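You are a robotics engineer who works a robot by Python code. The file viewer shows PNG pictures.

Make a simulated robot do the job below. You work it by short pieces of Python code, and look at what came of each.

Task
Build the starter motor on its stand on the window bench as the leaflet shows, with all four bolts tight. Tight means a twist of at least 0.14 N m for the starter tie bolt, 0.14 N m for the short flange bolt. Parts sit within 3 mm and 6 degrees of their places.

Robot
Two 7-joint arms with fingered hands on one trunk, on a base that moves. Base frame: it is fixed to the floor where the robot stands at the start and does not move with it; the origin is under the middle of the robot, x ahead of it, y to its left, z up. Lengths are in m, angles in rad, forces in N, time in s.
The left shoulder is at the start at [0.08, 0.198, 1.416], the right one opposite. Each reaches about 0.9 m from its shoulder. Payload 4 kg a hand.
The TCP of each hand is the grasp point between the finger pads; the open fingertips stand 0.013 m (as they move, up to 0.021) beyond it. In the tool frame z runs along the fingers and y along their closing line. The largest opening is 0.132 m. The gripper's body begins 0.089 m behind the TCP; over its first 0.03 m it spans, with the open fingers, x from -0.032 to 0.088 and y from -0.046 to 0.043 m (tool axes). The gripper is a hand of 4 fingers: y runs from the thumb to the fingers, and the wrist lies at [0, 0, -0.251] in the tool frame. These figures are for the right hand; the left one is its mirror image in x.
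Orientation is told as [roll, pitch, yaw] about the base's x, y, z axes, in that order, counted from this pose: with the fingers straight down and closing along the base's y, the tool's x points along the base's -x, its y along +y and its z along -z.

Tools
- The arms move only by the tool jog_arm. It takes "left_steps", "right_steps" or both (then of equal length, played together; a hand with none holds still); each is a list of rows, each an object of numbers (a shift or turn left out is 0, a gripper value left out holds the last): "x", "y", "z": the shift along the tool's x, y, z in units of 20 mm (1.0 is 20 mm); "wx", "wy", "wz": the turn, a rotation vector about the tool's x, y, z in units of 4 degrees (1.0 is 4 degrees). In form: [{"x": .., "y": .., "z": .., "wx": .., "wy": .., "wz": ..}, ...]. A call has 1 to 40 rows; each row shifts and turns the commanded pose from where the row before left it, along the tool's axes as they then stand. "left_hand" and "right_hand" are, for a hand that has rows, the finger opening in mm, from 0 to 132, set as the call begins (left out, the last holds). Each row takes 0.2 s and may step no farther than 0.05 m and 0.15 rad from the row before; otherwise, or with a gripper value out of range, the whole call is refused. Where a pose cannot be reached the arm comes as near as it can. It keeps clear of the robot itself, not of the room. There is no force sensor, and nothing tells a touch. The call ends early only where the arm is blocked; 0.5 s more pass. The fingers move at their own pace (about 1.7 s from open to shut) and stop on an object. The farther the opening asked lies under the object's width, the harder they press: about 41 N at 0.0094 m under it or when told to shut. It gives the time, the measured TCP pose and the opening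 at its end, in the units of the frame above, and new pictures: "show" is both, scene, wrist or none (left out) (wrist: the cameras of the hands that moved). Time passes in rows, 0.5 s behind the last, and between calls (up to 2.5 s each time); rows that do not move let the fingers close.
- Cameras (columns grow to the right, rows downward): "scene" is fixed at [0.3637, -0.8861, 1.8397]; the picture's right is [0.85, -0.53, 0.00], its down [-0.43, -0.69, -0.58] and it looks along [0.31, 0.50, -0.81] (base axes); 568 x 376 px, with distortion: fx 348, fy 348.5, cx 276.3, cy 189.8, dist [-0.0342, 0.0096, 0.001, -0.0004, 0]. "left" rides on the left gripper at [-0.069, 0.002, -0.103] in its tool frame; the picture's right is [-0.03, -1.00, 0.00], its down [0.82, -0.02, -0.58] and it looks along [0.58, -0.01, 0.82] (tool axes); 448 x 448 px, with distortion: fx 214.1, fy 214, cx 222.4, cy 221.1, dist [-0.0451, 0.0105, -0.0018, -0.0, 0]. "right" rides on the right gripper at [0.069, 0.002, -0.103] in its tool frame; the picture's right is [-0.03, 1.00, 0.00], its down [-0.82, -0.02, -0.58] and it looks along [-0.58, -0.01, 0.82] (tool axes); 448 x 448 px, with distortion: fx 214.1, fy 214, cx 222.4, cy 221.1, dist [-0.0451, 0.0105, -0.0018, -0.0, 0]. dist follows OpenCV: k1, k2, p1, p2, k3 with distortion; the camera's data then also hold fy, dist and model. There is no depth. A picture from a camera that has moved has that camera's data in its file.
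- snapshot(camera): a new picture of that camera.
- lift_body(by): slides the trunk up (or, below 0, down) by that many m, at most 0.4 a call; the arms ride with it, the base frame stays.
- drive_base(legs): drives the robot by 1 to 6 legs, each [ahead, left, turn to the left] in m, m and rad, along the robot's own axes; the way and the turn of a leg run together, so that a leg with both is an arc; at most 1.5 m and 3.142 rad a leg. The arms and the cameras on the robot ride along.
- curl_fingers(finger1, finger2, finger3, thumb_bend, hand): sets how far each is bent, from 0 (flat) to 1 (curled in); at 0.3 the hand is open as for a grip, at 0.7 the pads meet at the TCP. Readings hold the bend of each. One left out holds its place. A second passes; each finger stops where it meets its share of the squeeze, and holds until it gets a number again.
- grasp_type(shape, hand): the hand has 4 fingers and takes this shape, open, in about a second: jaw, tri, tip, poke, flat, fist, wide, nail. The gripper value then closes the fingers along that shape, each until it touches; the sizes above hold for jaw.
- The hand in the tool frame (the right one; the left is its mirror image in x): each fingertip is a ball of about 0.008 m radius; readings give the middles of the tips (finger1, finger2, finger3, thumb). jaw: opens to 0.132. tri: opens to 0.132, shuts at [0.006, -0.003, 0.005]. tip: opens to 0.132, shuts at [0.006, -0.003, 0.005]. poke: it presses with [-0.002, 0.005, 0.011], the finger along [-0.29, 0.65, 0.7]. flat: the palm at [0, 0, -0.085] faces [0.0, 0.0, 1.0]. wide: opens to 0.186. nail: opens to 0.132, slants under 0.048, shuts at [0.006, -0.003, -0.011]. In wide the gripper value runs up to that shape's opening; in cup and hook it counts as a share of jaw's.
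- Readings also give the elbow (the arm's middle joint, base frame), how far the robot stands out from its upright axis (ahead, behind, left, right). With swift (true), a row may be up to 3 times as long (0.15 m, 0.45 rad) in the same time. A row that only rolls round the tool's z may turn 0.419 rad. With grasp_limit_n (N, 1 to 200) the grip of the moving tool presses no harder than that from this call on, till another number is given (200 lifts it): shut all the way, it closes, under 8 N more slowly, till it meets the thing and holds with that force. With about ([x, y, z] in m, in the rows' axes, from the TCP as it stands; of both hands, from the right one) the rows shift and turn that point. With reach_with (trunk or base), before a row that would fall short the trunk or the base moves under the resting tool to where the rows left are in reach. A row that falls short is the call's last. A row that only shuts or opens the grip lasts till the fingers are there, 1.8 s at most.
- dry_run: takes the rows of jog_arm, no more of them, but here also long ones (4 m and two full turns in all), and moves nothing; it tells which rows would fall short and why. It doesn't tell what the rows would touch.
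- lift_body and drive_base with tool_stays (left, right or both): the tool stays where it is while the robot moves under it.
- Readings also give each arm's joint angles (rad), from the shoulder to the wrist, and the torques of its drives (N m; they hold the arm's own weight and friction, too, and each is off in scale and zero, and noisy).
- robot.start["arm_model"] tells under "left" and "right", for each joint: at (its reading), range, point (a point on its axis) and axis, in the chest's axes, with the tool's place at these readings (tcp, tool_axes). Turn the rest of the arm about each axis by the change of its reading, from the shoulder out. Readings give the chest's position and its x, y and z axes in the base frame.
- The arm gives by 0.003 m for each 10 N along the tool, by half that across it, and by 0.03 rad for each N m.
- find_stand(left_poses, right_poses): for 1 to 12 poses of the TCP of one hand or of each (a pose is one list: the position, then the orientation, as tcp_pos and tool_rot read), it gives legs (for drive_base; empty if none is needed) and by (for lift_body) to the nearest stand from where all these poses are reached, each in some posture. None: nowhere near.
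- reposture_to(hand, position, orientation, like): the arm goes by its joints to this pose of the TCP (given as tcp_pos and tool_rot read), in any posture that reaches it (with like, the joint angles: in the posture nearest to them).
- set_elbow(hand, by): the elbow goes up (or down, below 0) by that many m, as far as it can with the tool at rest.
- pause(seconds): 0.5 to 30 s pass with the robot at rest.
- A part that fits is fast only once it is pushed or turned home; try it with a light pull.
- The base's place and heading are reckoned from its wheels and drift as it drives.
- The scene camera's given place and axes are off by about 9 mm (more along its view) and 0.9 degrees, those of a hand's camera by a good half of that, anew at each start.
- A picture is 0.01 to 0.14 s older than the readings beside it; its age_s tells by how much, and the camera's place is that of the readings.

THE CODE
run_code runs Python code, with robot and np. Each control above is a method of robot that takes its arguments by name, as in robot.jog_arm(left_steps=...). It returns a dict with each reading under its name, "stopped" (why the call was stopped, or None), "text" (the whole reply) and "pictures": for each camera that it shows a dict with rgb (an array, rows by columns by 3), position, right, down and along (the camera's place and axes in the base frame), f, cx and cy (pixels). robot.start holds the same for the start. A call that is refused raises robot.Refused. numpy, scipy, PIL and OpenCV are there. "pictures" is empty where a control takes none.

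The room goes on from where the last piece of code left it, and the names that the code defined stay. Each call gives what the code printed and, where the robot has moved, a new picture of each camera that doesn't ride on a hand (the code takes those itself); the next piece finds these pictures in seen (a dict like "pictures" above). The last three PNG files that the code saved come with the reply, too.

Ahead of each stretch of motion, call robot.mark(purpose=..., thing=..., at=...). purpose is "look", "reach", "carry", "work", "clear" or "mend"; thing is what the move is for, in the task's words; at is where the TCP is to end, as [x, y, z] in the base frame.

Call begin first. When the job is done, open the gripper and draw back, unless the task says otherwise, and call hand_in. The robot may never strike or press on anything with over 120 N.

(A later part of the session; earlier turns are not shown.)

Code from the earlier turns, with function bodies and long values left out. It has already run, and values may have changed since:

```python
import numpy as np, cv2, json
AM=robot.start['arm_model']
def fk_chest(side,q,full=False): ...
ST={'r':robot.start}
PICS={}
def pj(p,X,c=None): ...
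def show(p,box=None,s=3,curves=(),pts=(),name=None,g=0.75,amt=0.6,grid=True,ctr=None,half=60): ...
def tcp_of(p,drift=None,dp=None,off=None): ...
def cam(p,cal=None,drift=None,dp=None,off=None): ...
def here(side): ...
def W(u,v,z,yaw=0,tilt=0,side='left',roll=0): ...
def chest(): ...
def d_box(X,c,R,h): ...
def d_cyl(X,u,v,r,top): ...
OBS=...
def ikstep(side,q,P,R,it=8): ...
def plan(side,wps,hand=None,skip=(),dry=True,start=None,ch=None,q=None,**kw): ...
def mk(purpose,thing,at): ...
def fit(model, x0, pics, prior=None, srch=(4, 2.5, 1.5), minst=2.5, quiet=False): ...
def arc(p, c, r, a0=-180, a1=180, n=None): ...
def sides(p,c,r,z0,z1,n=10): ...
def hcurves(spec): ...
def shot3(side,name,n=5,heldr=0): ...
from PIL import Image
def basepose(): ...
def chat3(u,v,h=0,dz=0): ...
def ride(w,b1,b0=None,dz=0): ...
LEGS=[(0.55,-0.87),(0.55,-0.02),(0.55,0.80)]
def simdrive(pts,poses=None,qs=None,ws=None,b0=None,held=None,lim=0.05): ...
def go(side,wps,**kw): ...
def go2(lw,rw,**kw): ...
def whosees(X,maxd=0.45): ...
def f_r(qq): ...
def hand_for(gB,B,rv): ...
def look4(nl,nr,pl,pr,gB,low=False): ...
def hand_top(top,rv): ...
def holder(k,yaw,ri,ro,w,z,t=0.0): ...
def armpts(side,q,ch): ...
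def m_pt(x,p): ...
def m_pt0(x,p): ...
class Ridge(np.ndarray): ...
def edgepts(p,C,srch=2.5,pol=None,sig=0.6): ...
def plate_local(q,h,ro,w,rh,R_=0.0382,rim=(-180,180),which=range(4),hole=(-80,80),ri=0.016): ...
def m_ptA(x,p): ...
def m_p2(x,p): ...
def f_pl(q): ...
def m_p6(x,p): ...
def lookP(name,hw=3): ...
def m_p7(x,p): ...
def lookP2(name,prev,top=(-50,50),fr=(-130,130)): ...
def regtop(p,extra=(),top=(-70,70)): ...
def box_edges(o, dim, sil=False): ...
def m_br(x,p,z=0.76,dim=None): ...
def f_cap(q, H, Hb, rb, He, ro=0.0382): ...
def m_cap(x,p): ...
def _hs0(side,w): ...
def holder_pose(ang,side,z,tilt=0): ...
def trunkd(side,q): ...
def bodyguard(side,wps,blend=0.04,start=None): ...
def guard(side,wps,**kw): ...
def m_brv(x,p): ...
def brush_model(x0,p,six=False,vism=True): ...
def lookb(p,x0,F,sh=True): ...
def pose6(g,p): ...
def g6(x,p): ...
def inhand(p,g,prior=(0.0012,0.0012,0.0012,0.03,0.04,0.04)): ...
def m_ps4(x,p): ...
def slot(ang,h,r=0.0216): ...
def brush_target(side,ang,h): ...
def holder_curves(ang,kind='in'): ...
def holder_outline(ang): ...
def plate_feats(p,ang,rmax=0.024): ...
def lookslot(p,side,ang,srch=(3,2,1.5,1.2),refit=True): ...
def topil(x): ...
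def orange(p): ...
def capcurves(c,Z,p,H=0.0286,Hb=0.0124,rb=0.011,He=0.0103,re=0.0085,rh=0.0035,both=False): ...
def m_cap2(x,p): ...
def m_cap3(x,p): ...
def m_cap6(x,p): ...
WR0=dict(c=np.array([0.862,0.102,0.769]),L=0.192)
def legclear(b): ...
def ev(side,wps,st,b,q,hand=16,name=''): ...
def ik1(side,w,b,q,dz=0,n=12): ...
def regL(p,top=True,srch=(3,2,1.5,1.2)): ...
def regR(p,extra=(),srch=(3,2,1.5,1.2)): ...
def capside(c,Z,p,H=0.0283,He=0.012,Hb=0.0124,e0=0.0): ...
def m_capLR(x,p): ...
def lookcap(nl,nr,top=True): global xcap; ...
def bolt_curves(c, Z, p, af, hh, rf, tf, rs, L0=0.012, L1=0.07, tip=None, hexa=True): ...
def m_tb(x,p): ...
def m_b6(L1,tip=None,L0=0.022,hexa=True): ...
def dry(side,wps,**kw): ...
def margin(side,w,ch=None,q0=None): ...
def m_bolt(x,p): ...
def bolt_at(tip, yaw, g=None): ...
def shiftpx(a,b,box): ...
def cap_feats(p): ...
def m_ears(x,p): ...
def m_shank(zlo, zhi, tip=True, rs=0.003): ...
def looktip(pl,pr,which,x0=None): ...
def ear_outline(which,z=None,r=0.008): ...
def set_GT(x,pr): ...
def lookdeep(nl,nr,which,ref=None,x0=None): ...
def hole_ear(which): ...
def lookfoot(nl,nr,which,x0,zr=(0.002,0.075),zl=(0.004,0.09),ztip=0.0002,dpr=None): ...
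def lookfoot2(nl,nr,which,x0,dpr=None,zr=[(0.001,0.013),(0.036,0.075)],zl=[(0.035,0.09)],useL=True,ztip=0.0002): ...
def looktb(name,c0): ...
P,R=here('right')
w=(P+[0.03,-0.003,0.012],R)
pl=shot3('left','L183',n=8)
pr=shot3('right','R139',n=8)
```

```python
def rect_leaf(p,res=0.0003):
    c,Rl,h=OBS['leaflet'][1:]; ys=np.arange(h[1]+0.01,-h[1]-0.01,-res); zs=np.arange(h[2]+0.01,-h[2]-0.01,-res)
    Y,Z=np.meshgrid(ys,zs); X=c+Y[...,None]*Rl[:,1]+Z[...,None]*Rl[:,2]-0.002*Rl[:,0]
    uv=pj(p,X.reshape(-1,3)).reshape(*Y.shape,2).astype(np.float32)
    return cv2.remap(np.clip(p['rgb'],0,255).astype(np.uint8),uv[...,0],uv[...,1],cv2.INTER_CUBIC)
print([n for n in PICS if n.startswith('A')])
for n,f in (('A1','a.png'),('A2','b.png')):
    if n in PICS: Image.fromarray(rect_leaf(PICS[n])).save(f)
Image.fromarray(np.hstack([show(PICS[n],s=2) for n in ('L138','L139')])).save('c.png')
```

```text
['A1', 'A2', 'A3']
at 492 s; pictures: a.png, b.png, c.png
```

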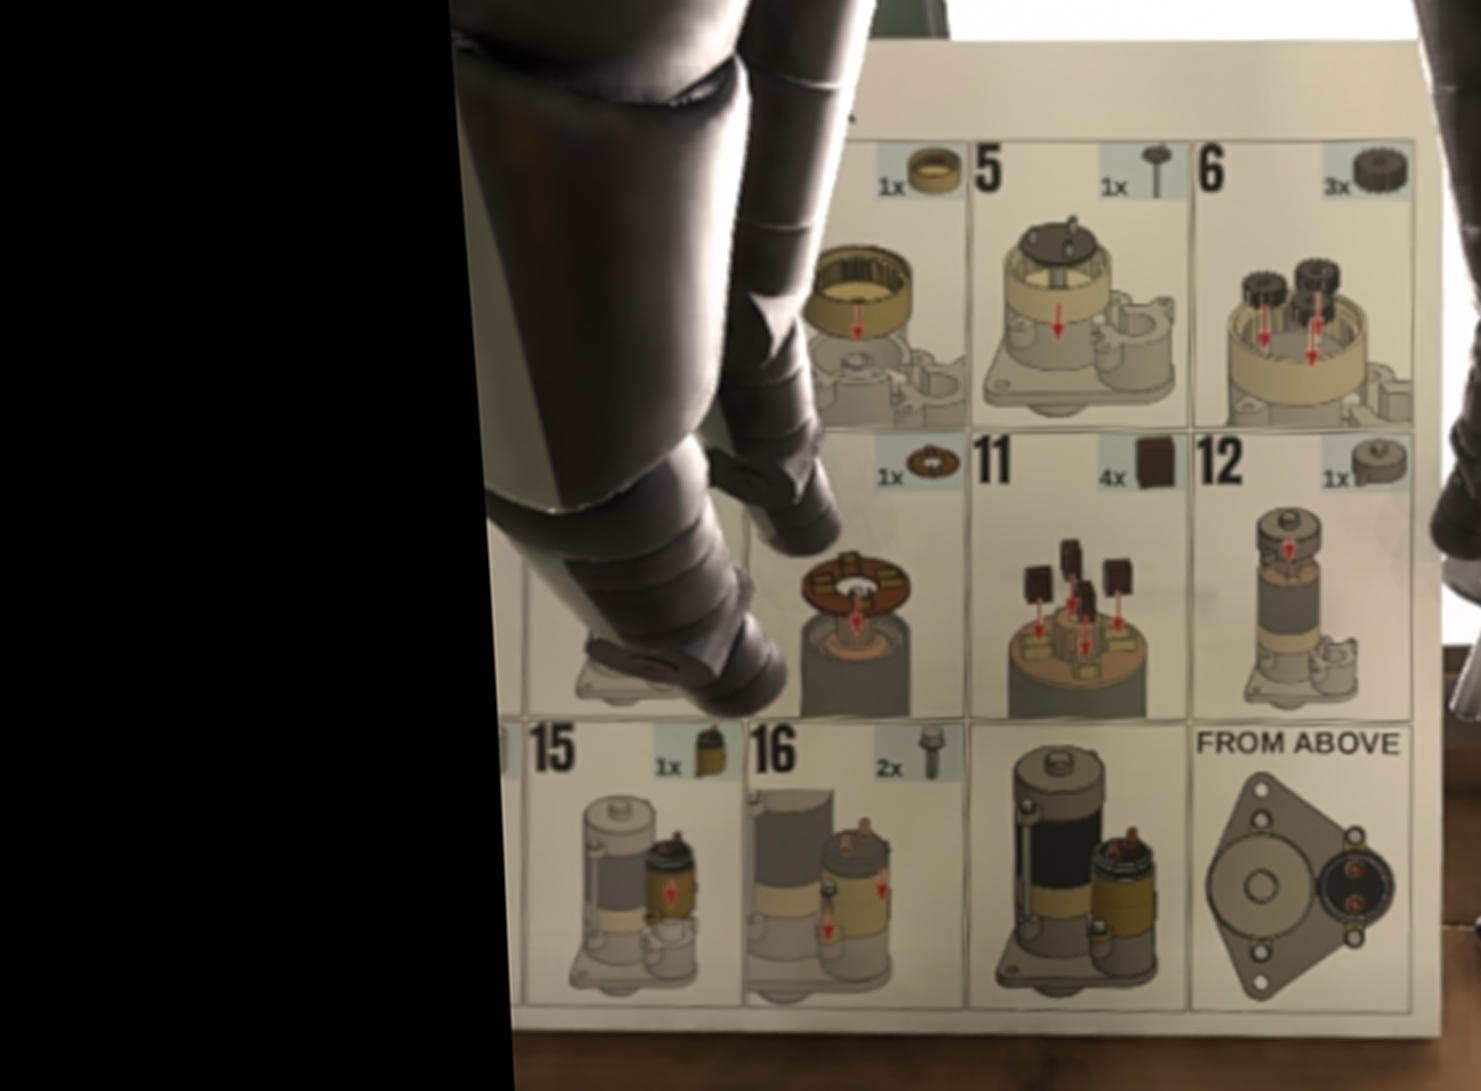

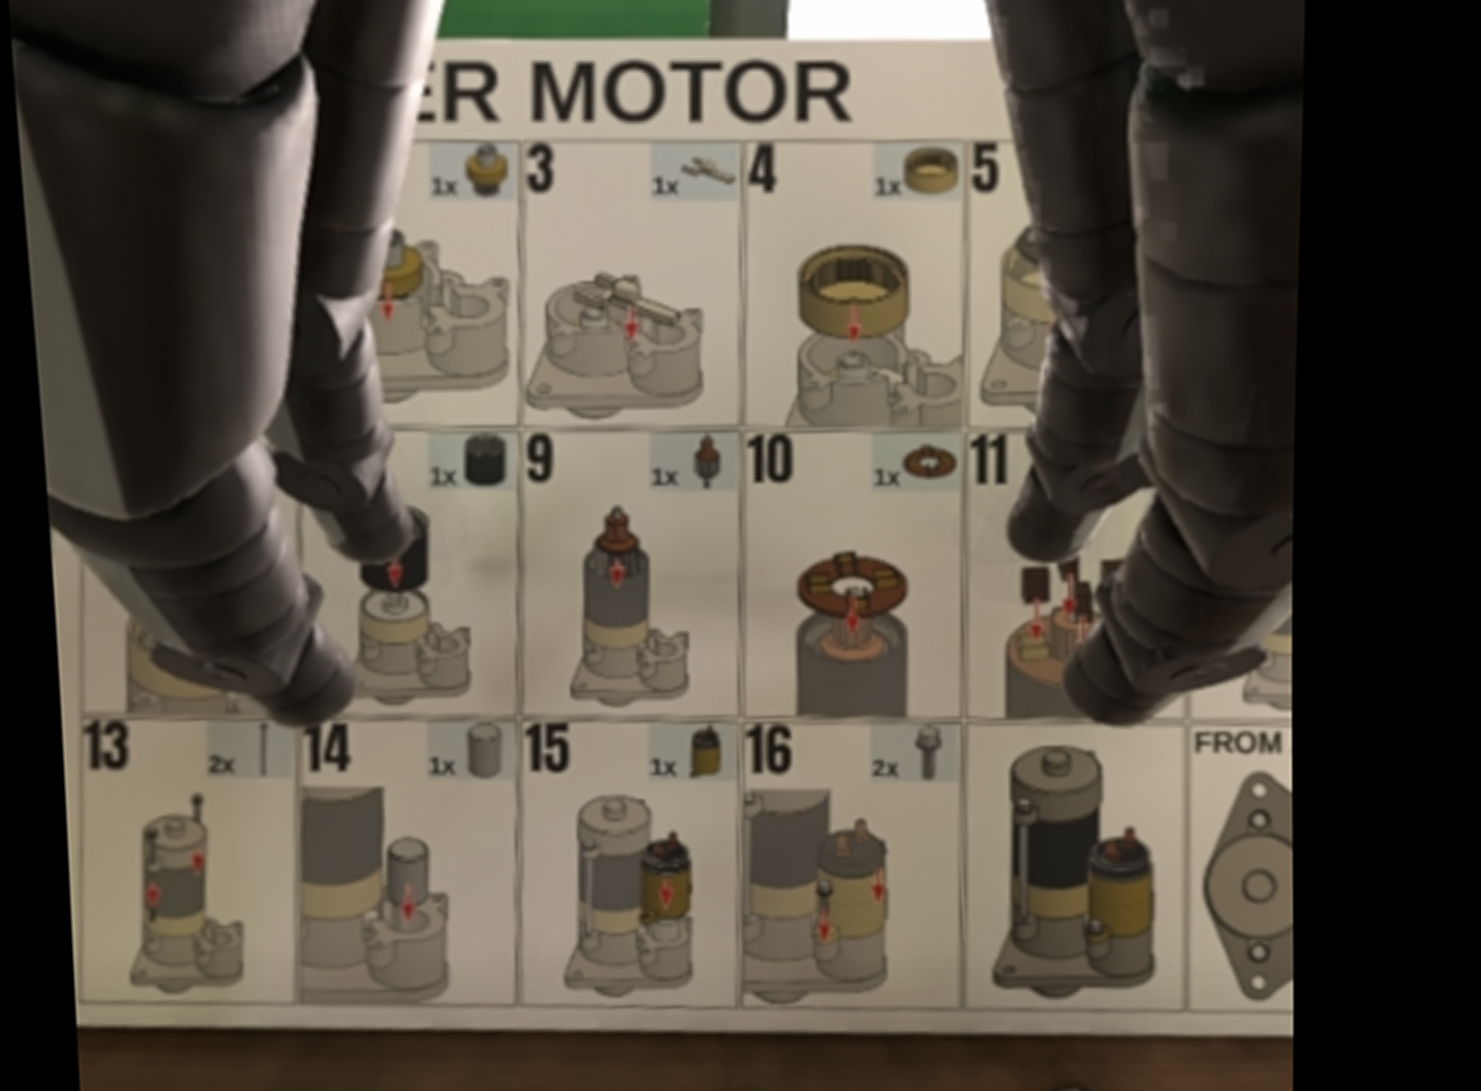

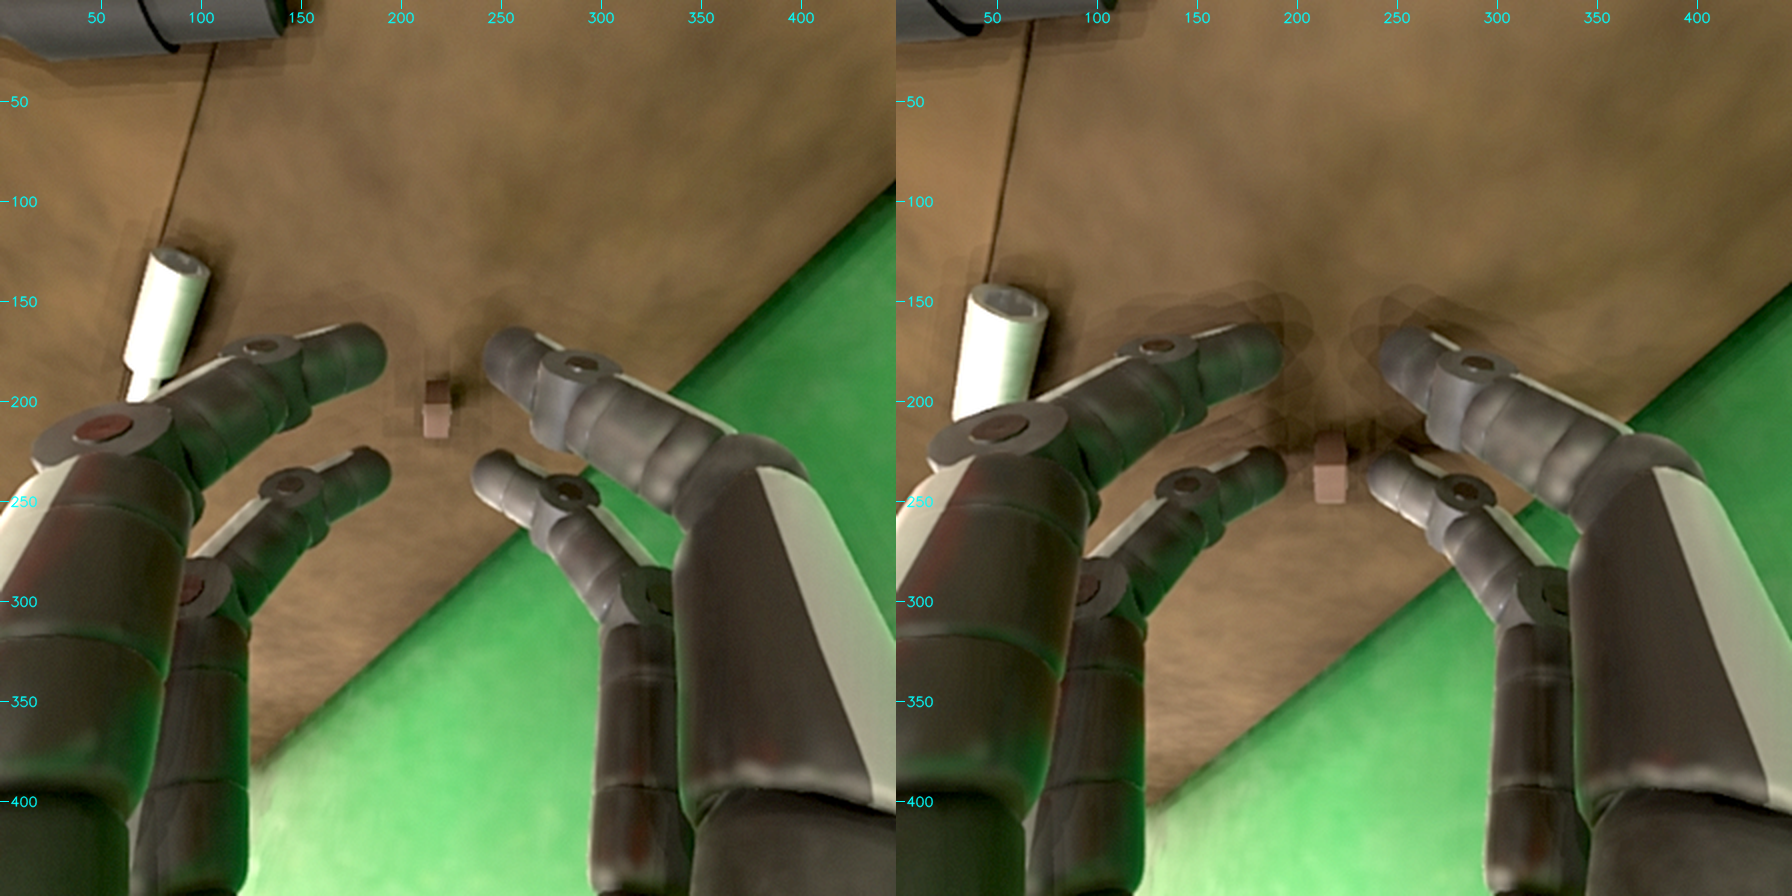

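```python
print(whosees([0.862,0.2,0.769],0.4))
Image.fromarray(np.hstack([show(PICS['L138'],box=(50,110,130,190),s=11),show(PICS['L139'],box=(15,130,95,210),s=11)])).save('c.png')
show(PICS['R139'],box=(0,0,448,150),s=4,name='a.png');
```

```text
[('L53', [380.0, 308.0], np.float64(0.26), [0.72, 0.4, 0.85], 255), ('L54', [389.0, 320.0], np.float64(0.26), [0.72, 0.4, 0.84], 255), ('L55', [381.0, 303.0], np.float64(0.27), [0.71, 0.4, 0.86], 255), ('L138', [59.0, 232.0], np.float64(0.22), [0.91, 0.36, 0.9], 255), ('L139', [35.0, 264.0], np.float64(0.2), [0.91, 0.36, 0.87], 255), ('L140', [35.0, 264.0], np.float64(0.2), [0.91, 0.36, 0.87], 255)]
a.png R139 box (0, 0, 448, 150) s 4
at 492 s; pictures: c.png, a.png
```

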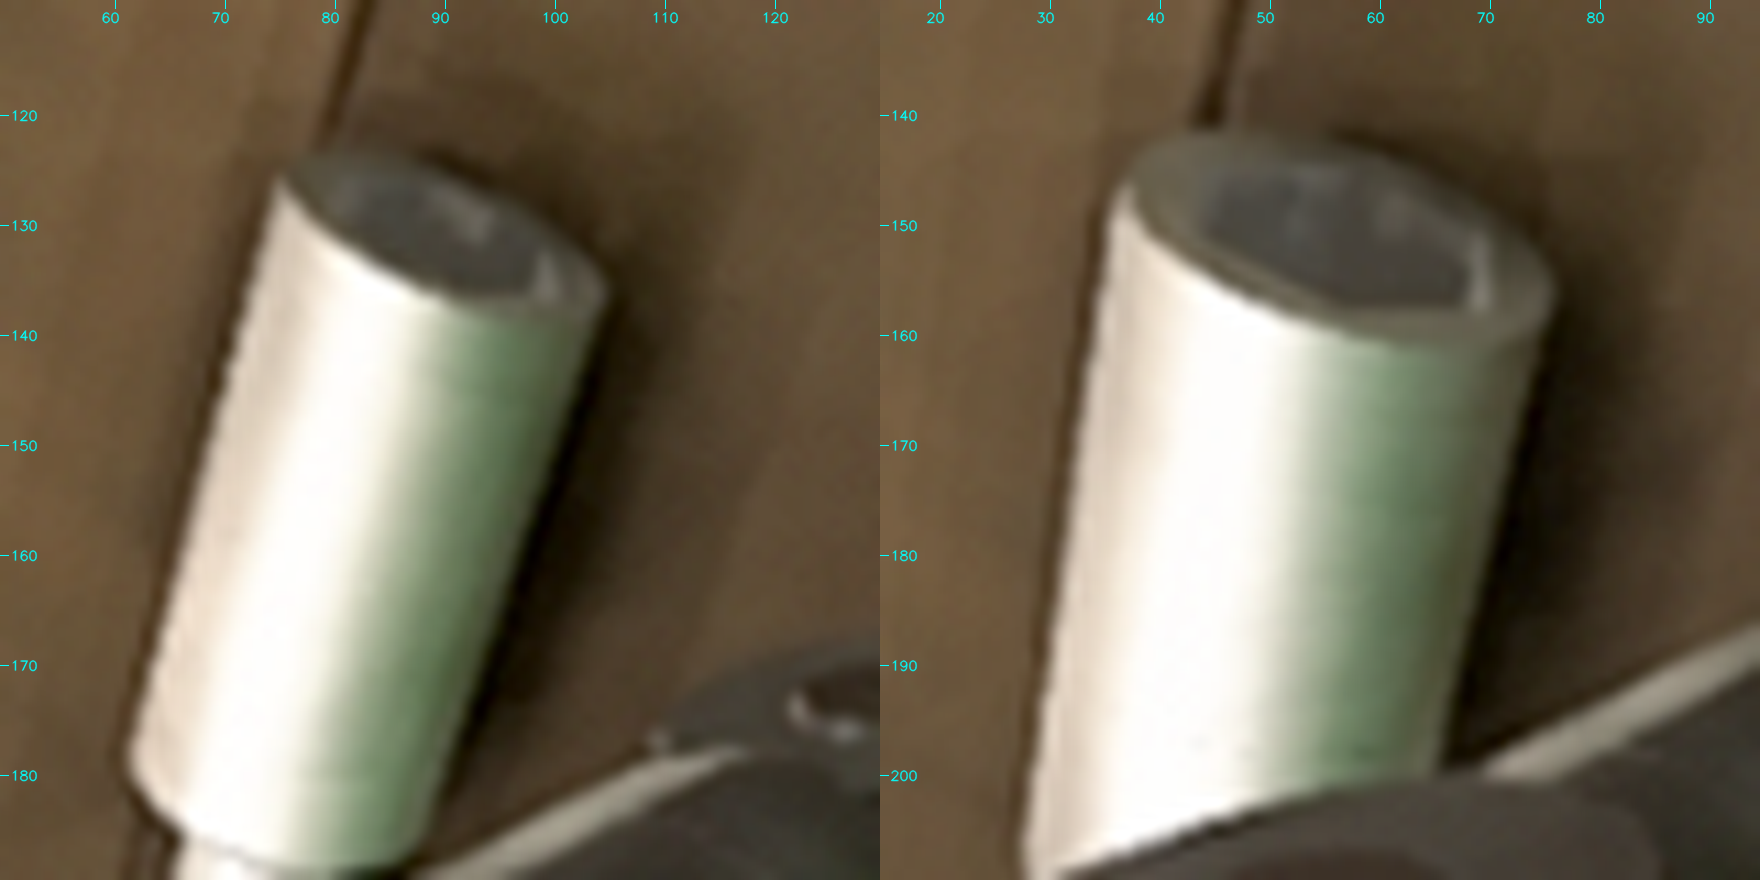

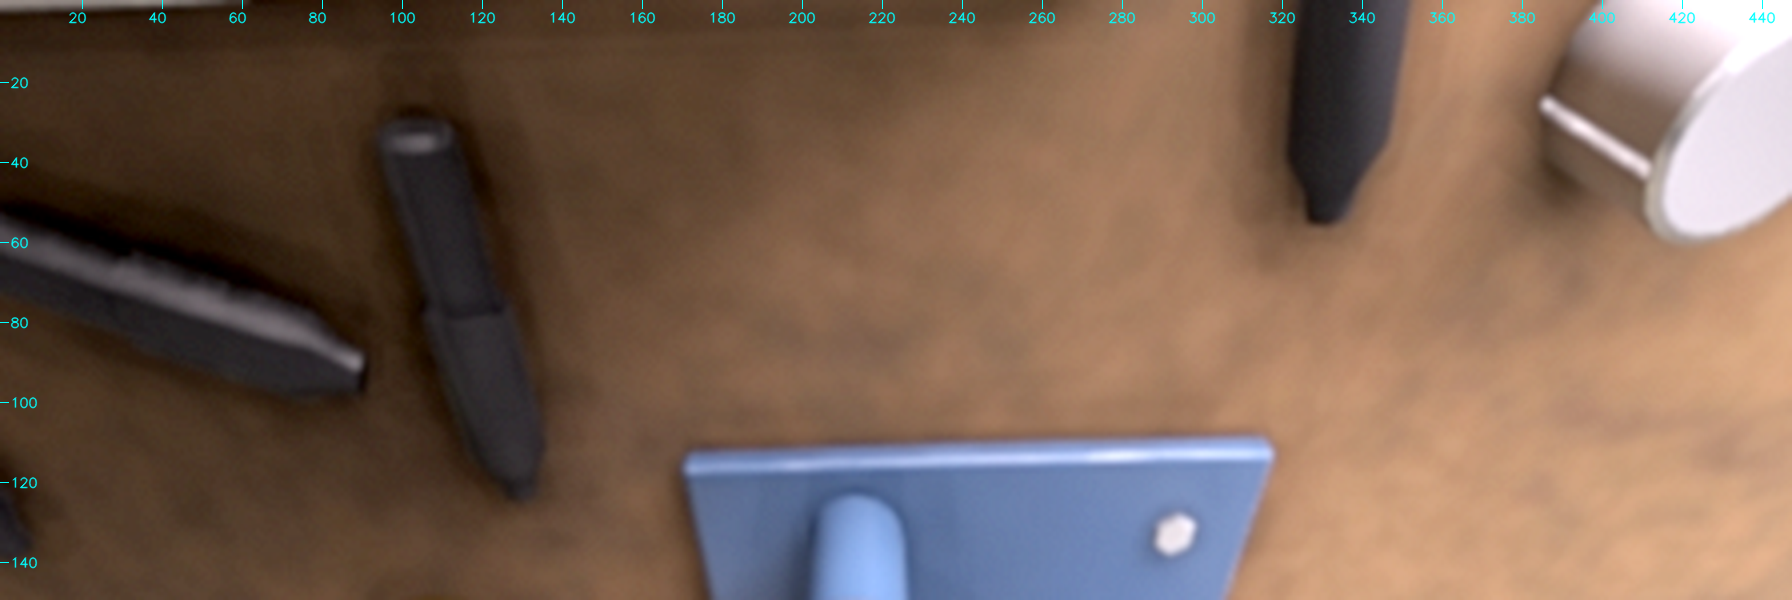

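```python
def ZW(yaw):  # lying wrench: x = handle direction, z = from the tip to the handle
    z=np.array([np.sin(yaw),-np.cos(yaw),0]); x=np.array([np.cos(yaw),np.sin(yaw),0]); return np.c_[x,np.cross(z,x),z]
def m_sock(x,p):
    Z=ZW(x[3]); c=np.array([x[0],x[1],x[2]]); q={'_o':Z.T@(cam(p)[0]-c)}; r=x[4]
    C=sides(q,[0,0,0],r,0.002,0.024,10)+[arc(q,[0,0,0],r,-80,80,16),arc(q,[0,0,0],r,110,250,14)]
    return [k@Z.T+c for k in C]
ps=[PICS['L138'],PICS['L139']]
x=fit(m_sock,[0.862,0.294,0.769,0,0.009],ps,prior=[0.01,0.01,0.0005,0.1,0.002],srch=(8,5,3,2,1.5))
Z=ZW(x[3]); g=np.arange(-0.012,0.012,0.00003); A,B=np.meshgrid(g,-g); X=x[:3]+A[...,None]*Z[:,0]+B[...,None]*np.array([0,0,1.])
ims=[]
for n in ('L138','L139','L140'):
    p=PICS[n]; uv=pj(p,X.reshape(-1,3)).reshape(*A.shape,2).astype(np.float32); im=cv2.remap(p['rgb'].astype(np.float32),uv[...,0],uv[...,1],cv2.INTER_CUBIC); im=np.clip((im-35)*3.2,0,255).astype(np.uint8)
    for k in range(-10,11,2): cv2.circle(im,(int(400+k/0.03),400),2,(255,0,0),-1); cv2.circle(im,(400,int(400+k/0.03)),2,(255,0,0),-1)
    ims.append(im)
Image.fromarray(np.hstack(ims)).save('a.png')
Image.fromarray(np.hstack([show(PICS['L138'],box=(50,110,130,190),s=11,curves=m_sock(x,ps[0])),show(PICS['L139'],box=(15,130,95,210),s=11,curves=m_sock(x,ps[1]))])).save('c.png')
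```

```text
fit [862.5 293.2 769.   -3.9   7.7] +- [0.23 0.29 0.45 7.68 0.07] rms px 0.47 n 94
at 492 s; pictures: c.png
```

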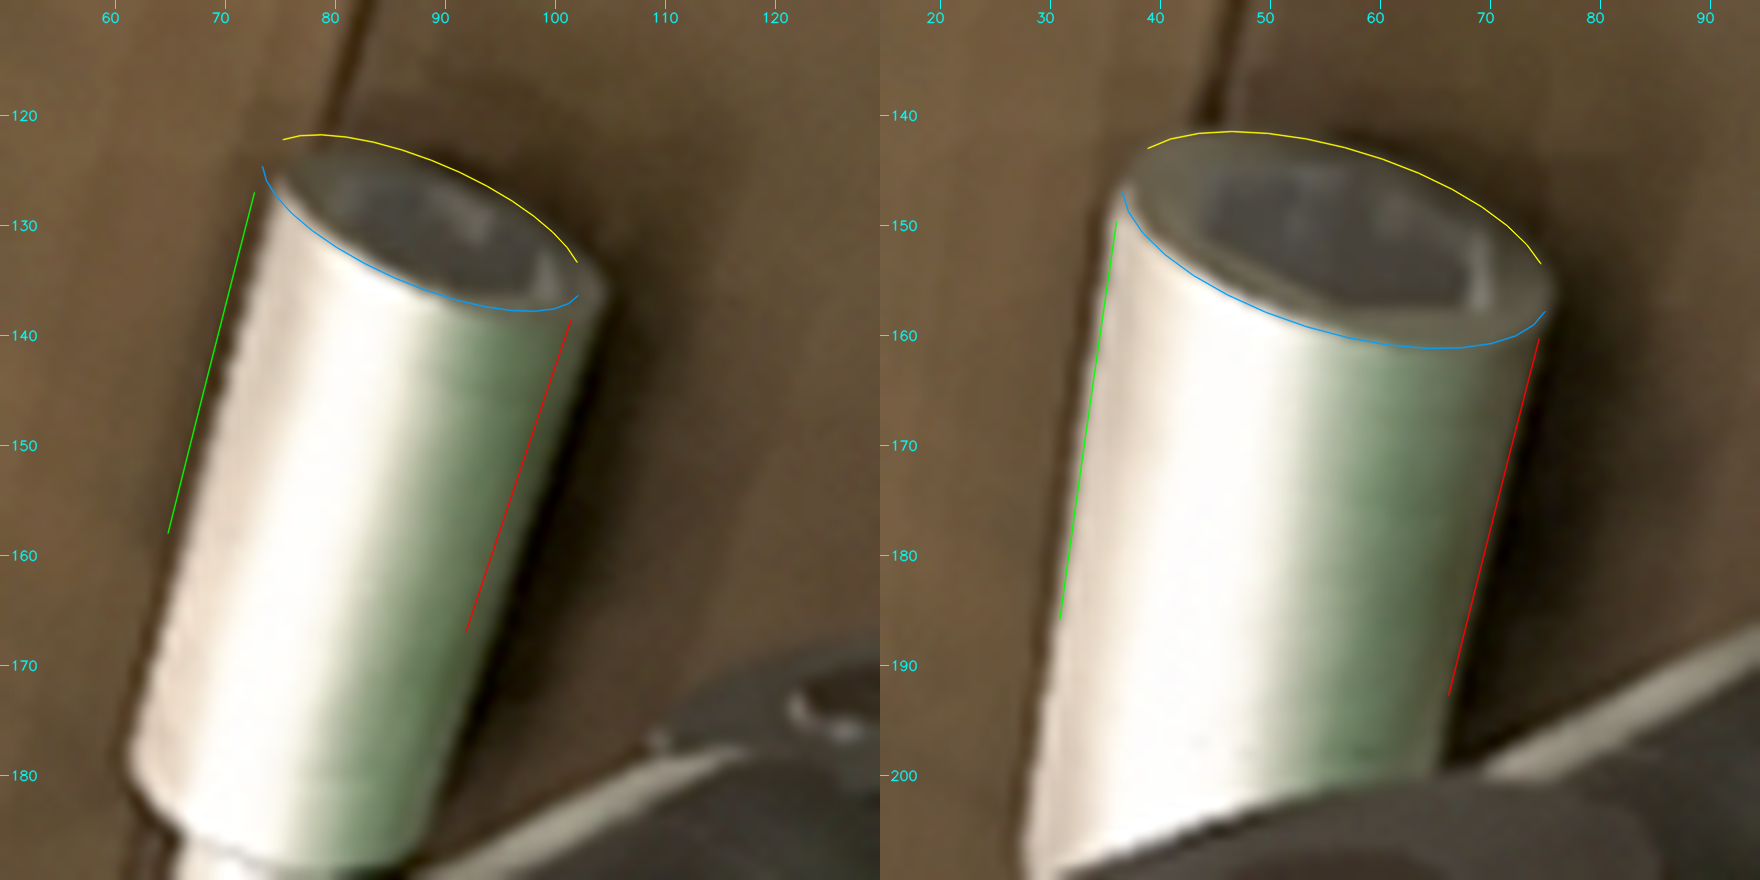

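View /tmp/a.png

```text
The path /tmp/a.png does not exist. Please provide a valid path.
```

```python
Image.fromarray(np.hstack(ims)).save('d.png'); import os; print(os.getcwd())
```

```text
/workdir/runs/start0
at 492 s; pictures: none, as the robot has not moved
```

```python
Image.fromarray(np.hstack(ims[1:])).save('a.png')
```

```text
at 492 s; pictures: a.png
```

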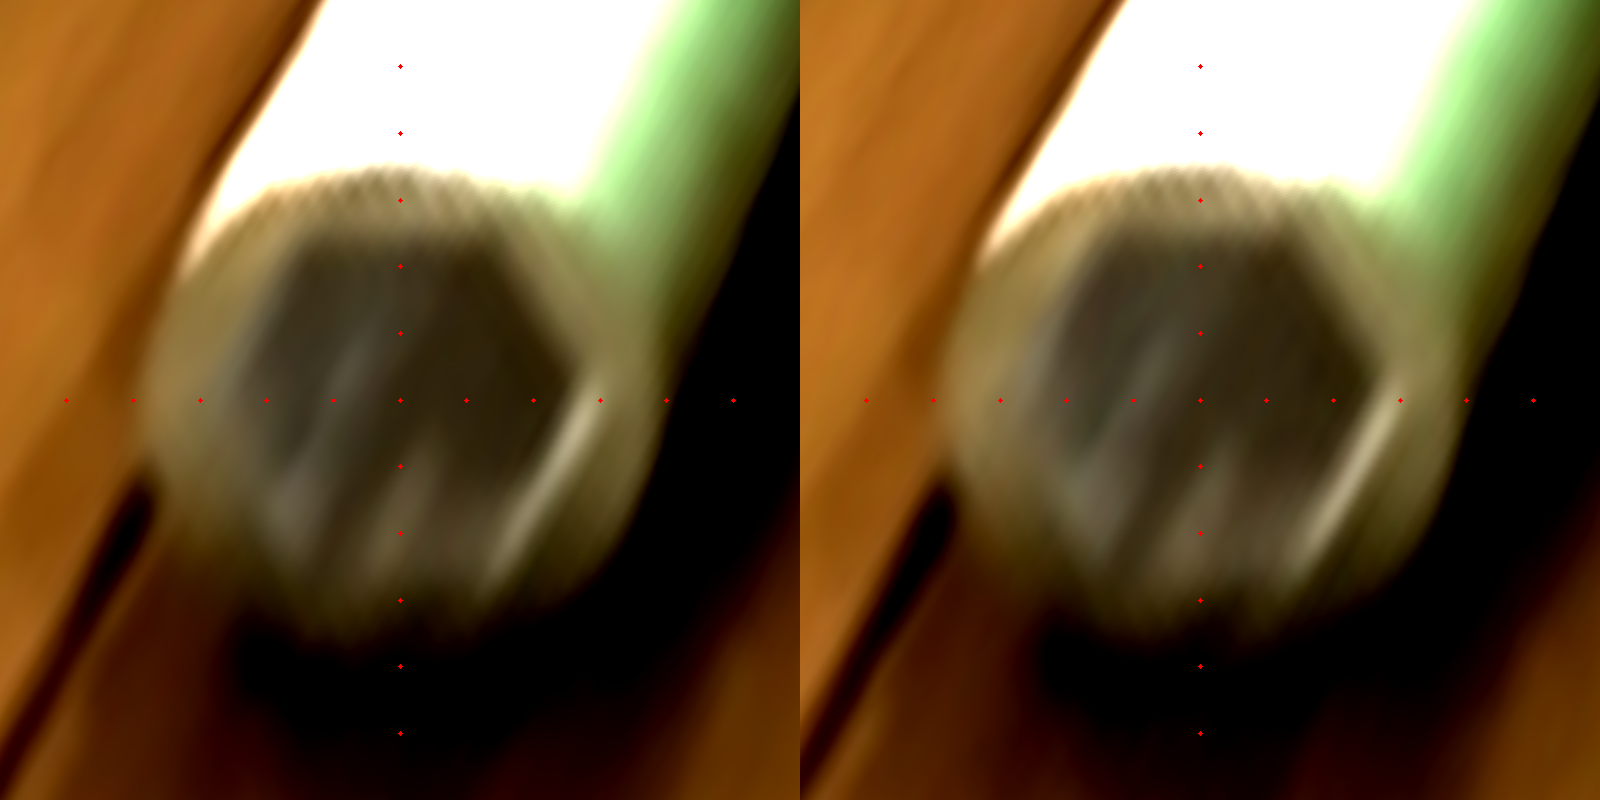

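```python
print(AM['left']['range'],AM['right']['range']); print(ST['r']['left_joint angles'],ST['r']['right_joint angles']); print(chest(),basepose())
```

```text
[[-1.8675, 1.8675], [-1.15192, 2.16421], [-0.45379, 1.65806], [0.03491, 2.56563], [-2.86234, 2.86234], [-2.86234, 2.86234], [-3.00197, 3.00197]] [[-1.8675, 1.8675], [-1.15192, 2.16421], [-0.45379, 1.65806], [0.03491, 2.56563], [-2.86234, 2.86234], [-2.86234, 2.86234], [-3.00197, 3.00197]]
[-0.19, 0.017, 0.918, 0.934, 2.244, 2.381, -1.185] [-0.152, 0.604, 0.466, 0.29, 2.674, 2.016, -1.628]
(array([ 0.2207, -0.6655,  1.4213]), array([[ 0.8867, -0.4623,  0.    ],
       [ 0.4623,  0.8867,  0.    ],
       [ 0.    ,  0.    ,  1.    ]])) [ 0.2187 -0.6712  0.4806]
at 492 s; pictures: none, as the robot has not moved
```

```python
WL=0.192; SG=0.096
def RHm(az,pitch=0):
    a=np.radians(az); z=np.array([np.cos(a),np.sin(a),0]); x=np.array([0,0,1.]); return np.c_[x,np.cross(z,x),z]
def RH(tip,az,sg=SG):
    R=RHm(az); return (np.array(tip,float)+[0,0,sg]-0.004*R[:,2],R)
def LH(tip,yaw): return W(tip[0],tip[1],tip[2]+WL+0.004,yaw,0,'left')
BT={'near':np.array([0.594,-0.475,0.979]),'far':np.array([0.6896,-0.475,0.979]),'s-':np.array([0.6049,-0.543,0.874]),'s+':np.array([0.6787,-0.543,0.874])}
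ql=np.array(ST['r']['left_joint angles']); qr=np.array(ST['r']['right_joint angles'])
ch=chest()
# neutral yaw of the left hand
for k in BT:
    print(k,'L',[ (y,)+margin('left',LH(BT[k],y))[:2] for y in (-150,)], )
    seeds=[qr,np.array([0,0,0.5,1.2,1.5,0,0]),np.array([0,0.3,0.5,1.5,0,1.0,0]),np.array([0,0.3,0.5,1.5,-1.5,-1.0,0]),np.array([0,0.3,0.5,1.5,2.5,1.0,-2])]
    for az in (60,90,120):
        o=[margin('right',RH(BT[k],az),q0=s) for s in seeds]; o=[a for a in o if a[2]<0.001]; o.sort(key=lambda a:-a[0])
        print('   R az',az,[(float(a[0]),a[1].tolist(),round(float(trunkd('right',a[1])),3)) for a in o[:1]])
print(np.array(AM['right']['axis']).round(2),np.array(AM['right']['point']).round(3),AM['right']['at'])
```

```text
near L [(-150, np.float64(-0.278), array([-0.53, -0.33,  1.94,  0.48,  1.57,  3.14, -2.56]))]
   R az 60 [(0.48, [-0.43, -0.67, 0.1, 2.09, 2.03, -0.17, -0.37], 0.123)]
   R az 90 [(0.68, [0.15, -0.47, 0.23, 1.85, 1.98, -1.47, 0.46], 0.093)]
   R az 120 [(0.531, [0.17, -0.45, 1.13, 0.72, 2.33, -2.23, 0.62], 0.095)]
far L [(-150, np.float64(0.146), array([-0.52,  0.25,  1.51,  0.25,  1.98,  2.72, -2.17]))]
   R az 60 [(0.651, [-0.06, -0.5, 0.2, 1.9, 1.67, -0.59, 0.2], 0.1)]
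   R az 90 [(0.83, [0.25, -0.27, 0.38, 1.51, 2.03, -1.59, 0.52], 0.12)]
   R az 120 [(0.48, [0.24, 0.03, 0.82, 0.52, 2.38, -2.34, 0.66], 0.169)]
s- L [(-150, np.float64(0.206), array([-0.7 , -0.28,  1.45,  0.82,  2.03,  2.66, -1.94]))]
   R az 60 [(0.514, [0.08, -0.64, 0.06, 1.73, 2.29, -0.88, -0.4], 0.077)]
   R az 90 [(0.699, [0.46, -0.45, 0.34, 1.36, -2.16, 1.88, 2.22], 0.091)]
   R az 120 [(0.363, [0.37, -0.19, 0.86, 0.4, 2.35, -2.5, 0.45], 0.132)]
s+ L [(-150, np.float64(0.399), array([-0.66,  0.09,  1.26,  0.56,  2.19,  2.46, -1.82]))]
   R az 60 [(0.638, [0.25, -0.51, 0.18, 1.56, 2.14, -1.01, -0.18], 0.084)]
   R az 90 [(0.695, [0.46, -0.41, 0.83, 0.73, -2.17, 1.89, 2.11], 0.097)]
   R az 120 [(0.335, [0.39, 0.27, 0.42, 0.37, 2.35, -2.53, 0.45], 0.209)]
[[ 0.   -0.   -1.  ]
 [ 0.01 -1.    0.  ]
 [ 0.01 -1.    0.  ]
 [ 0.01 -1.    0.  ]
 [ 0.91  0.01  0.42]
 [ 0.78  0.39 -0.5 ]
 [ 0.   -0.   -1.  ]] [[ 0.079 -0.197  0.1  ]
 [ 0.079 -0.197  0.   ]
 [-0.058 -0.199 -0.097]
 [ 0.042 -0.198 -0.237]
 [ 0.146 -0.197 -0.229]
 [ 0.334 -0.195 -0.143]
 [ 0.334 -0.195 -0.213]] [-0.01082, -0.95208, 1.35891, 1.59331, 2.02319, 2.66477, 0.46304]
at 492 s; pictures: none, as the robot has not moved
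```

```python
qL0=np.array([-0.5,0.1,1.3,0.5,2.0,2.6,0.]); qR0=np.array([0.2,-0.35,0.3,1.6,2.0,-1.5,0.5])
def chat(b,z=1.43): 
    C,CR=chat3(*b); C=C.copy(); C[2]=z; return C,CR
for b in [(0.12,-0.67,27),(0.12,-0.6,15),(0.10,-0.58,0),(0.12,-0.72,20),(0.15,-0.75,30),(0.10,-0.65,10),(0.14,-0.72,10),(0.16,-0.8,20)]:
    bb=(b[0],b[1],np.radians(b[2])); ch=chat(bb); o=[]
    for k in BT:
        ml=margin('left',LH(BT[k],-20),ch,qL0); mr=margin('right',RH(BT[k],90),ch,qR0)
        o.append('%s L%.2f(%.0f) j7 %.2f g%.2f R%.2f(%.0f) g%.2f'%(k,ml[0],ml[2]*1000,ml[1][6],trunkd('left',ml[1]),mr[0],mr[2]*1000,trunkd('right',mr[1])))
    print(b,legclear(np.array(bb)),'\n   '+'\n   '.join(o))
```

```text
(0.12, -0.67, 27) 0.103 
   near L0.16(0) j7 0.12 g0.19 R0.82(0) g0.12
   far L0.34(0) j7 0.25 g0.25 R0.78(0) g0.18
   s- L0.48(0) j7 0.50 g0.18 R0.68(0) g0.15
   s+ L0.56(0) j7 0.53 g0.24 R0.68(0) g0.19
(0.12, -0.6, 15) 0.132 
   near L0.01(0) j7 0.13 g0.17 R0.75(0) g0.14
   far L0.27(0) j7 0.33 g0.23 R0.72(0) g0.19
   s- L0.41(0) j7 0.61 g0.17 R0.65(0) g0.15
   s+ L0.51(0) j7 0.64 g0.22 R0.56(0) g0.23
(0.1, -0.58, 0) 0.172 
   near L-0.13(0) j7 0.03 g0.14 R0.74(0) g0.18
   far L0.23(0) j7 0.31 g0.22 R0.62(0) g0.24
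   s- L0.32(0) j7 0.58 g0.15 R0.59(0) g0.22
   s+ L0.48(0) j7 0.65 g0.20 R-7932543035156.77(29) g0.28
(0.12, -0.72, 20) 0.083 
   near L0.05(0) j7 -0.09 g0.17 R0.90(0) g0.14
   far L0.29(0) j7 0.13 g0.25 R0.83(0) g0.19
   s- L0.39(0) j7 0.34 g0.17 R0.73(0) g0.16
   s+ L0.51(0) j7 0.42 g0.22 R0.60(0) g0.22
(0.15, -0.75, 30) 0.042 
   near L0.10(0) j7 -0.11 g0.18 R0.86(0) g0.12
   far L0.30(0) j7 0.09 g0.25 R0.87(0) g0.16
   s- L0.41(0) j7 0.29 g0.17 R0.74(0) g0.13
   s+ L0.52(0) j7 0.37 g0.22 R0.72(0) g0.17
(0.1, -0.65, 10) 0.132 
   near L-0.02(0) j7 -0.01 g0.16 R0.82(0) g0.16
   far L0.26(0) j7 0.22 g0.24 R0.74(0) g0.22
   s- L0.37(0) j7 0.47 g0.16 R0.69(0) g0.19
   s+ L0.50(0) j7 0.53 g0.22 R-442423309185.30(6) g0.28
(0.14, -0.72, 10) 0.084 
   near L-0.19(0) j7 -0.34 g0.13 R0.91(0) g0.15
   far L0.21(0) j7 0.05 g0.21 R0.81(0) g0.20
   s- L0.24(0) j7 0.23 g0.13 R0.73(0) g0.17
   s+ L0.44(0) j7 0.36 g0.18 R0.53(0) g0.23
(0.16, -0.8, 20) 0.048 
   near L-0.06(0) j7 -0.38 g0.15 R0.97(0) g0.14
   far L0.24(0) j7 -0.06 g0.23 R0.87(0) g0.18
   s- L0.28(0) j7 0.08 g0.14 R0.75(0) g0.16
   s+ L0.48(0) j7 0.24 g0.19 R0.67(0) g0.20
at 492 s; pictures: none, as the robot has not moved
```

```python
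def selfmotion(side,w,ch,q0,n=60):
    C,CR=ch; P=CR.T@(w[0]-C); R=CR.T@w[1]; rg=np.array(AM[side]['range']); q=q0.copy()
    for i in range(12): q,e=ikstep(side,q,P,R)
    if e>1e-3: return []
    out=[q.copy()]
    for sg in (1,-1):
        k=q.copy(); prev=None
        for i in range(n):
            p,r,pts,ax=fk_chest(side,k,True); J=np.r_[np.cross(ax,p-pts).T,0.25*ax.T]; N=np.linalg.svd(J)[2][-1]
            if prev is None: N=N*sg*np.sign(N[3]+1e-9)
            elif N@prev<0: N=-N
            prev=N; k2=k+0.08*N
            if (k2<rg[:,0]).any() or (k2>rg[:,1]).any(): break
            k,e=ikstep(side,k2,P,R)
            if e>1e-3: break
            out.append(k.copy())
    return out
def armgap(side,q,ch,names=('card',)):
    C,CR=ch; pp=fk_chest(side,q,True)[2]@CR.T+C
    S=np.array([np.r_[pp[a]+(pp[b]-pp[a])*t,r] for a,b,r in ((2,3,0.058),(3,4,0.05),(4,5,0.045)) for t in np.linspace(0,1,9)])
    return min(((d_box(S[:,:3],*OBS[n][1:]) if OBS[n][0]=='box' else d_cyl(S[:,:3],*OBS[n][1:]))-S[:,3]).min() for n in names)
wp=W(0.8625,0.1975,0.773,90,0,'right')
for b in [(0.33,0.40,0),(0.30,0.40,5),(0.30,0.45,10),(0.30,0.50,15),(0.32,0.55,15),(0.28,0.45,15),(0.26,0.45,20),(0.28,0.50,27)]:
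    bb=(b[0],b[1],np.radians(b[2])); ch=chat(bb); Q=selfmotion('right',wp,ch,np.array([0,0.6,0.4,0.3,2.6,2.0,-2.4]))
    if not Q: print(b,'no'); continue
    g=[armgap('right',q,ch) for q in Q]; m=margin('right',wp,ch,Q[0]); print(b,legclear(np.array(bb)),'gap %.3f..%.3f'%(min(g),max(g)),m[:2],'gap there %.3f'%armgap('right',m[1],ch),'worst q',Q[int(np.argmin(g))].round(2))
print(fk_chest('right',qr,True)[2]-fk_chest('right',qr,True)[0])
for n in ('L107','L139','L110'): print(n,[ (k,PICS[n][k]) for k in PICS[n] if k in ('q','stand')], tcp_of(PICS[n])[0])
```

```text
(0.33, 0.4, 0) 0.107 gap -0.017..0.012 (np.float64(0.193), array([ 0.02,  0.49, -0.21,  1.06,  2.67,  1.59, -0.49])) gap there -0.016 worst q [ 0.02  0.49 -0.21  1.06  2.67  1.59 -0.49]
(0.3, 0.4, 5) 0.102 gap -0.013..0.014 (np.float64(0.175), array([ 0.12,  0.55, -0.21,  0.96,  2.69,  1.55, -0.49])) gap there -0.013 worst q [ 0.12  0.55 -0.21  0.96  2.69  1.55 -0.49]
(0.3, 0.45, 10) 0.054 gap -0.016..0.013 (np.float64(0.189), array([ 0.34,  0.51, -0.21,  1.03,  2.67,  1.58, -0.64])) gap there -0.015 worst q [ 0.34  0.5  -0.21  1.03  2.67  1.58 -0.64]
(0.3, 0.5, 15) 0.028 gap -0.016..0.016 (np.float64(0.189), array([ 0.57,  0.51, -0.21,  1.03,  2.67,  1.58, -0.78])) gap there -0.014 worst q [ 0.57  0.51 -0.23  1.04  2.67  1.58 -0.78]
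(0.32, 0.55, 15) -0.008 gap -0.015..0.019 (np.float64(0.19), array([ 0.69,  0.5 , -0.21,  1.04,  2.67,  1.58, -0.9 ])) gap there -0.015 worst q [ 0.69  0.5  -0.2   1.03  2.67  1.59 -0.9 ]
(0.28, 0.45, 15) 0.073 gap -0.014..0.015 (np.float64(0.18), array([ 0.45,  0.54, -0.21,  0.98,  2.68,  1.56, -0.65])) gap there -0.013 worst q [ 0.45  0.54 -0.23  0.99  2.68  1.56 -0.65]
(0.26, 0.45, 20) 0.1 gap -0.011..0.016 (np.float64(0.167), array([ 0.56,  0.58, -0.21,  0.92,  2.7 ,  1.53, -0.66])) gap there -0.009 worst q [ 0.56  0.56 -0.19  0.91  2.69  1.53 -0.66]
(0.28, 0.5, 27) 0.082 gap -0.016..0.016 (np.float64(0.19), array([ 0.85,  0.5 , -0.21,  1.04,  2.67,  1.58, -0.85])) gap there -0.016 worst q [ 0.85  0.49 -0.19  1.02  2.67  1.58 -0.85]
[[-0.4687 -0.1227  0.6225]
 [-0.4686 -0.1227  0.5224]
 [-0.3742 -0.1083  0.3842]
 [-0.2115 -0.0834  0.3352]
 [-0.1244 -0.0701  0.2797]
 [ 0.0761 -0.0393  0.2363]
 [ 0.0549 -0.0284  0.1704]]
L107 [('q', array([ 0.398,  0.572,  0.106,  0.506,  2.745,  1.4  , -0.845])), ('stand', 10)] [ 0.9059 -0.0264  0.7765]
L139 [('q', array([0.223, 0.169, 0.501, 0.639, 2.683, 1.56 , 0.384])), ('stand', 12)] [0.9436 0.309  0.7785]
L110 [('q', array([ 0.401,  0.538,  0.138,  0.541,  2.73 ,  1.44 , -0.864])), ('stand', 10)] [ 0.906 -0.024  0.779]
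at 492 s; pictures: none, as the robot has not moved
```

```python
res=[]
for h in (0,15,30,45):
  for u in (0.20,0.24,0.28,0.32):
    for v in (0.35,0.42,0.49,0.56,0.63):
        bb=(u,v,np.radians(h)); lc=legclear(np.array(bb))
        if lc<0.035: continue
        ch=chat(bb); sh=ch[0]+ch[1]@[0.079,-0.197,0]; d=wp[0][:2]-sh[:2]
        if np.linalg.norm(d)>0.51: continue
        Q=selfmotion('right',wp,ch,np.array([0,0.6,0.4,0.3,2.6,2.0,-0.6]))
        if not Q: continue
        g=[armgap('right',q,ch) for q in Q]; res.append((round(max(g),3),round(min(g),3),u,v,h,lc,round(np.linalg.norm(d),3),round(np.degrees(np.arctan2(d[1],d[0]))),Q[int(np.argmax(g))].round(2).tolist()))
for r_ in sorted(res,reverse=True)[:14]: print([float(k) if not isinstance(k,list) else k for k in r_])
print(OBS['card'], LEGS); print(ST['r']['text'])
```

```text
[0.029, 0.008, 0.28, 0.35, 0.0, 0.09, 0.5, 5.0, [-0.08, 1.0, -0.25, 0.15, 2.86, 1.06, -0.2]]
[0.029, 0.007, 0.28, 0.42, 0.0, 0.1, 0.499, -3.0, [0.06, 0.94, -0.12, 0.08, 2.86, 1.05, -0.34]]
[0.029, 0.002, 0.28, 0.56, 45.0, 0.066, 0.48, -36.0, [1.42, 0.51, 0.46, 0.04, 2.82, 1.18, -0.96]]
[0.027, 0.011, 0.2, 0.42, 30.0, 0.198, 0.502, -11.0, [0.72, 0.95, -0.19, 0.17, 2.85, 1.09, -0.49]]
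[0.025, -0.011, 0.32, 0.56, 45.0, 0.037, 0.448, -39.0, [1.47, 0.23, 0.75, 0.08, 2.79, 1.25, -1.04]]
[0.023, 0.003, 0.24, 0.42, 15.0, 0.123, 0.494, -7.0, [0.38, 0.71, 0.2, 0.06, 2.83, 1.13, -0.42]]
[0.023, 0.002, 0.2, 0.35, 30.0, 0.2, 0.493, -3.0, [0.58, 0.7, 0.22, 0.05, 2.83, 1.13, -0.36]]
[0.022, 0.0, 0.24, 0.35, 15.0, 0.143, 0.491, 2.0, [0.23, 0.66, 0.27, 0.04, 2.83, 1.14, -0.28]]
[0.022, -0.0, 0.2, 0.42, 45.0, 0.221, 0.488, -17.0, [1.09, 0.6, 0.34, 0.06, 2.82, 1.17, -0.62]]
[0.022, -0.004, 0.28, 0.56, 30.0, 0.059, 0.476, -30.0, [1.04, 0.45, 0.49, 0.1, 2.8, 1.22, -0.86]]
[0.021, -0.005, 0.24, 0.49, 45.0, 0.143, 0.477, -27.0, [1.25, 0.47, 0.49, 0.08, 2.81, 1.21, -0.8]]
[0.021, -0.021, 0.32, 0.49, 45.0, 0.087, 0.407, -32.0, [1.34, -0.03, 1.04, 0.05, 2.79, 1.25, -0.9]]
[0.019, -0.003, 0.24, 0.49, 30.0, 0.128, 0.482, -20.0, [0.88, 0.52, 0.42, 0.1, 2.81, 1.21, -0.68]]
[0.019, -0.016, 0.28, 0.49, 45.0, 0.115, 0.442, -29.0, [1.29, 0.19, 0.8, 0.07, 2.79, 1.25, -0.86]]
('box', array([0.6669, 0.0873, 0.893 ]), array([[ 0.8659, -0.017 ,  0.4999],
       [ 0.0147,  0.9999,  0.0085],
       [-0.5   ,  0.    ,  0.866 ]]), array([0.002 , 0.212 , 0.1535])) [(0.55, -0.87), (0.55, -0.02), (0.55, 0.8)]
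t: 492.0
left_tcp_pos: [0.6655, -0.2375, 0.9842]
left_tool_rot: [0.005, 0.002, 1.692]
left_grip_width: 0.099
left_shape: jaw
left_bend: [0.4, 0.4, 0.4, 0.41]
left_fingertips: [[-0.0181, 0.056, 0.006], [0.0179, 0.0581, 0.0045], [0.0179, -0.0582, 0.0059], [-0.0198, -0.0576, 0.0056]]
left_joint angles: [-0.19, 0.017, 0.918, 0.934, 2.244, 2.381, -1.185]
left_joint torques: [0.01, 15.93, 13.59, 4.44, -0.06, -0.09, 0.06]
left_elbow: [0.3836, -0.3632, 1.1826]
right_tcp_pos: [0.7818, -0.3825, 0.8969]
right_tool_rot: [0.001, -0.352, -3.014]
right_grip_width: 0.0447
right_shape: jaw
right_bend: [0.56, 0.57, 0.57, 0.56]
right_fingertips: [[0.018, 0.0307, 0.0051], [-0.0178, 0.0297, 0.005], [-0.0176, -0.0302, 0.0039], [0.0179, -0.0302, 0.0051]]
right_joint angles: [-0.152, 0.604, 0.466, 0.29, 2.674, 2.016, -1.628]
right_joint torques: [0.2, 18.52, 11.5, 5.17, 0.11, 0.41, 0.0]
right_elbow: [0.6537, -0.5726, 1.2359]
right joints allow a turn about the tool's z of: [4.712, -1.396]
trunk travel left (down, up): [-0.835, 0.005]
robot x, y, heading: [0.2875, -0.637, 0.602]
stands out: [0.689, 0.275, 0.277, 0.275]
chest position: [0.2888, -0.6311, 1.4213]
chest axes: [[0.8236, 0.5671, -0.003], [-0.5671, 0.8236, 0.0], [0.0025, 0.0017, 1.0]]
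at 492 s; pictures: none, as the robot has not moved
```

```python
BP=np.array([0.275,0.385,np.radians(5)]); b0=basepose()
wr_h=W(0.8625,0.1975,1.085,90,0,'right'); wl_h=W(0.72,0.51,1.09,-90,28,'left')
rw=[W(0.775,-0.51,1.0,165,8,'right'),ride(wr_h,b0,BP)]; lw=[W(0.625,-0.335,1.06,-84,12,'left'),ride(wl_h,b0,BP)]
print(rw[-1][0],lw[-1][0])
qr1=plan('right',rw,hand=34); ql1=plan('left',lw,hand=110)
for s,ws in (('right',rw),('left',lw)): print(s,[margin(s,w)[0] for w in ws],guard(s,ws))
go2(lw,rw,lh=110,rh=34,test=True)
route=[(0.215,-0.36,np.radians(5)),(0.222,0.08,0),tuple(BP)]
simdrive(route,poses={'left':lw[-1],'right':rw[-1]},qs={'left':ql1,'right':qr1},ws={'left':0.11,'right':0.034},lim=0.08)
Q=selfmotion('right',wp,chat(BP),np.array([0,0.6,0.4,0.3,2.6,2.0,-0.6])); print([round(armgap('right',q,chat(BP)),3) for q in Q])
```

```text
[ 0.8332 -0.6192  1.085 ] [ 0.5818 -0.3852  1.09  ]
right 12 rows; every row is in reach | close: {('hand', 'bolt2'): (0.029, 0)} of 27 | ik 0.0003 [ 0.09  0.11  1.26  0.58  2.12  2.55 -1.02]
left 7 rows; every row is in reach | close: {} of 15 | ik 0.0003 [ 0.   -0.36  1.3   1.14  2.41  2.86 -1.11]
right [np.float64(0.497), np.float64(0.357)] 0.18
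left [np.float64(0.291), np.float64(0.19)] 0.112
12 rows every row is in reach gap 0.085
drive clear: {(0.55, -0.87): (0.035, 0), ('left', 'card'): (0.042, 37), (0.55, -0.02): (0.007, 47), ('right', 'card'): (0.051, 39)} of 60
[np.float64(0.003), np.float64(0.001), np.float64(0.0), np.float64(-0.001), np.float64(-0.002), np.float64(-0.002), np.float64(-0.002), np.float64(-0.002), np.float64(-0.002), np.float64(-0.001), np.float64(0.005), np.float64(0.007), np.float64(0.009), np.float64(0.012), np.float64(0.015), np.float64(0.018)]
at 492 s; pictures: scene
```

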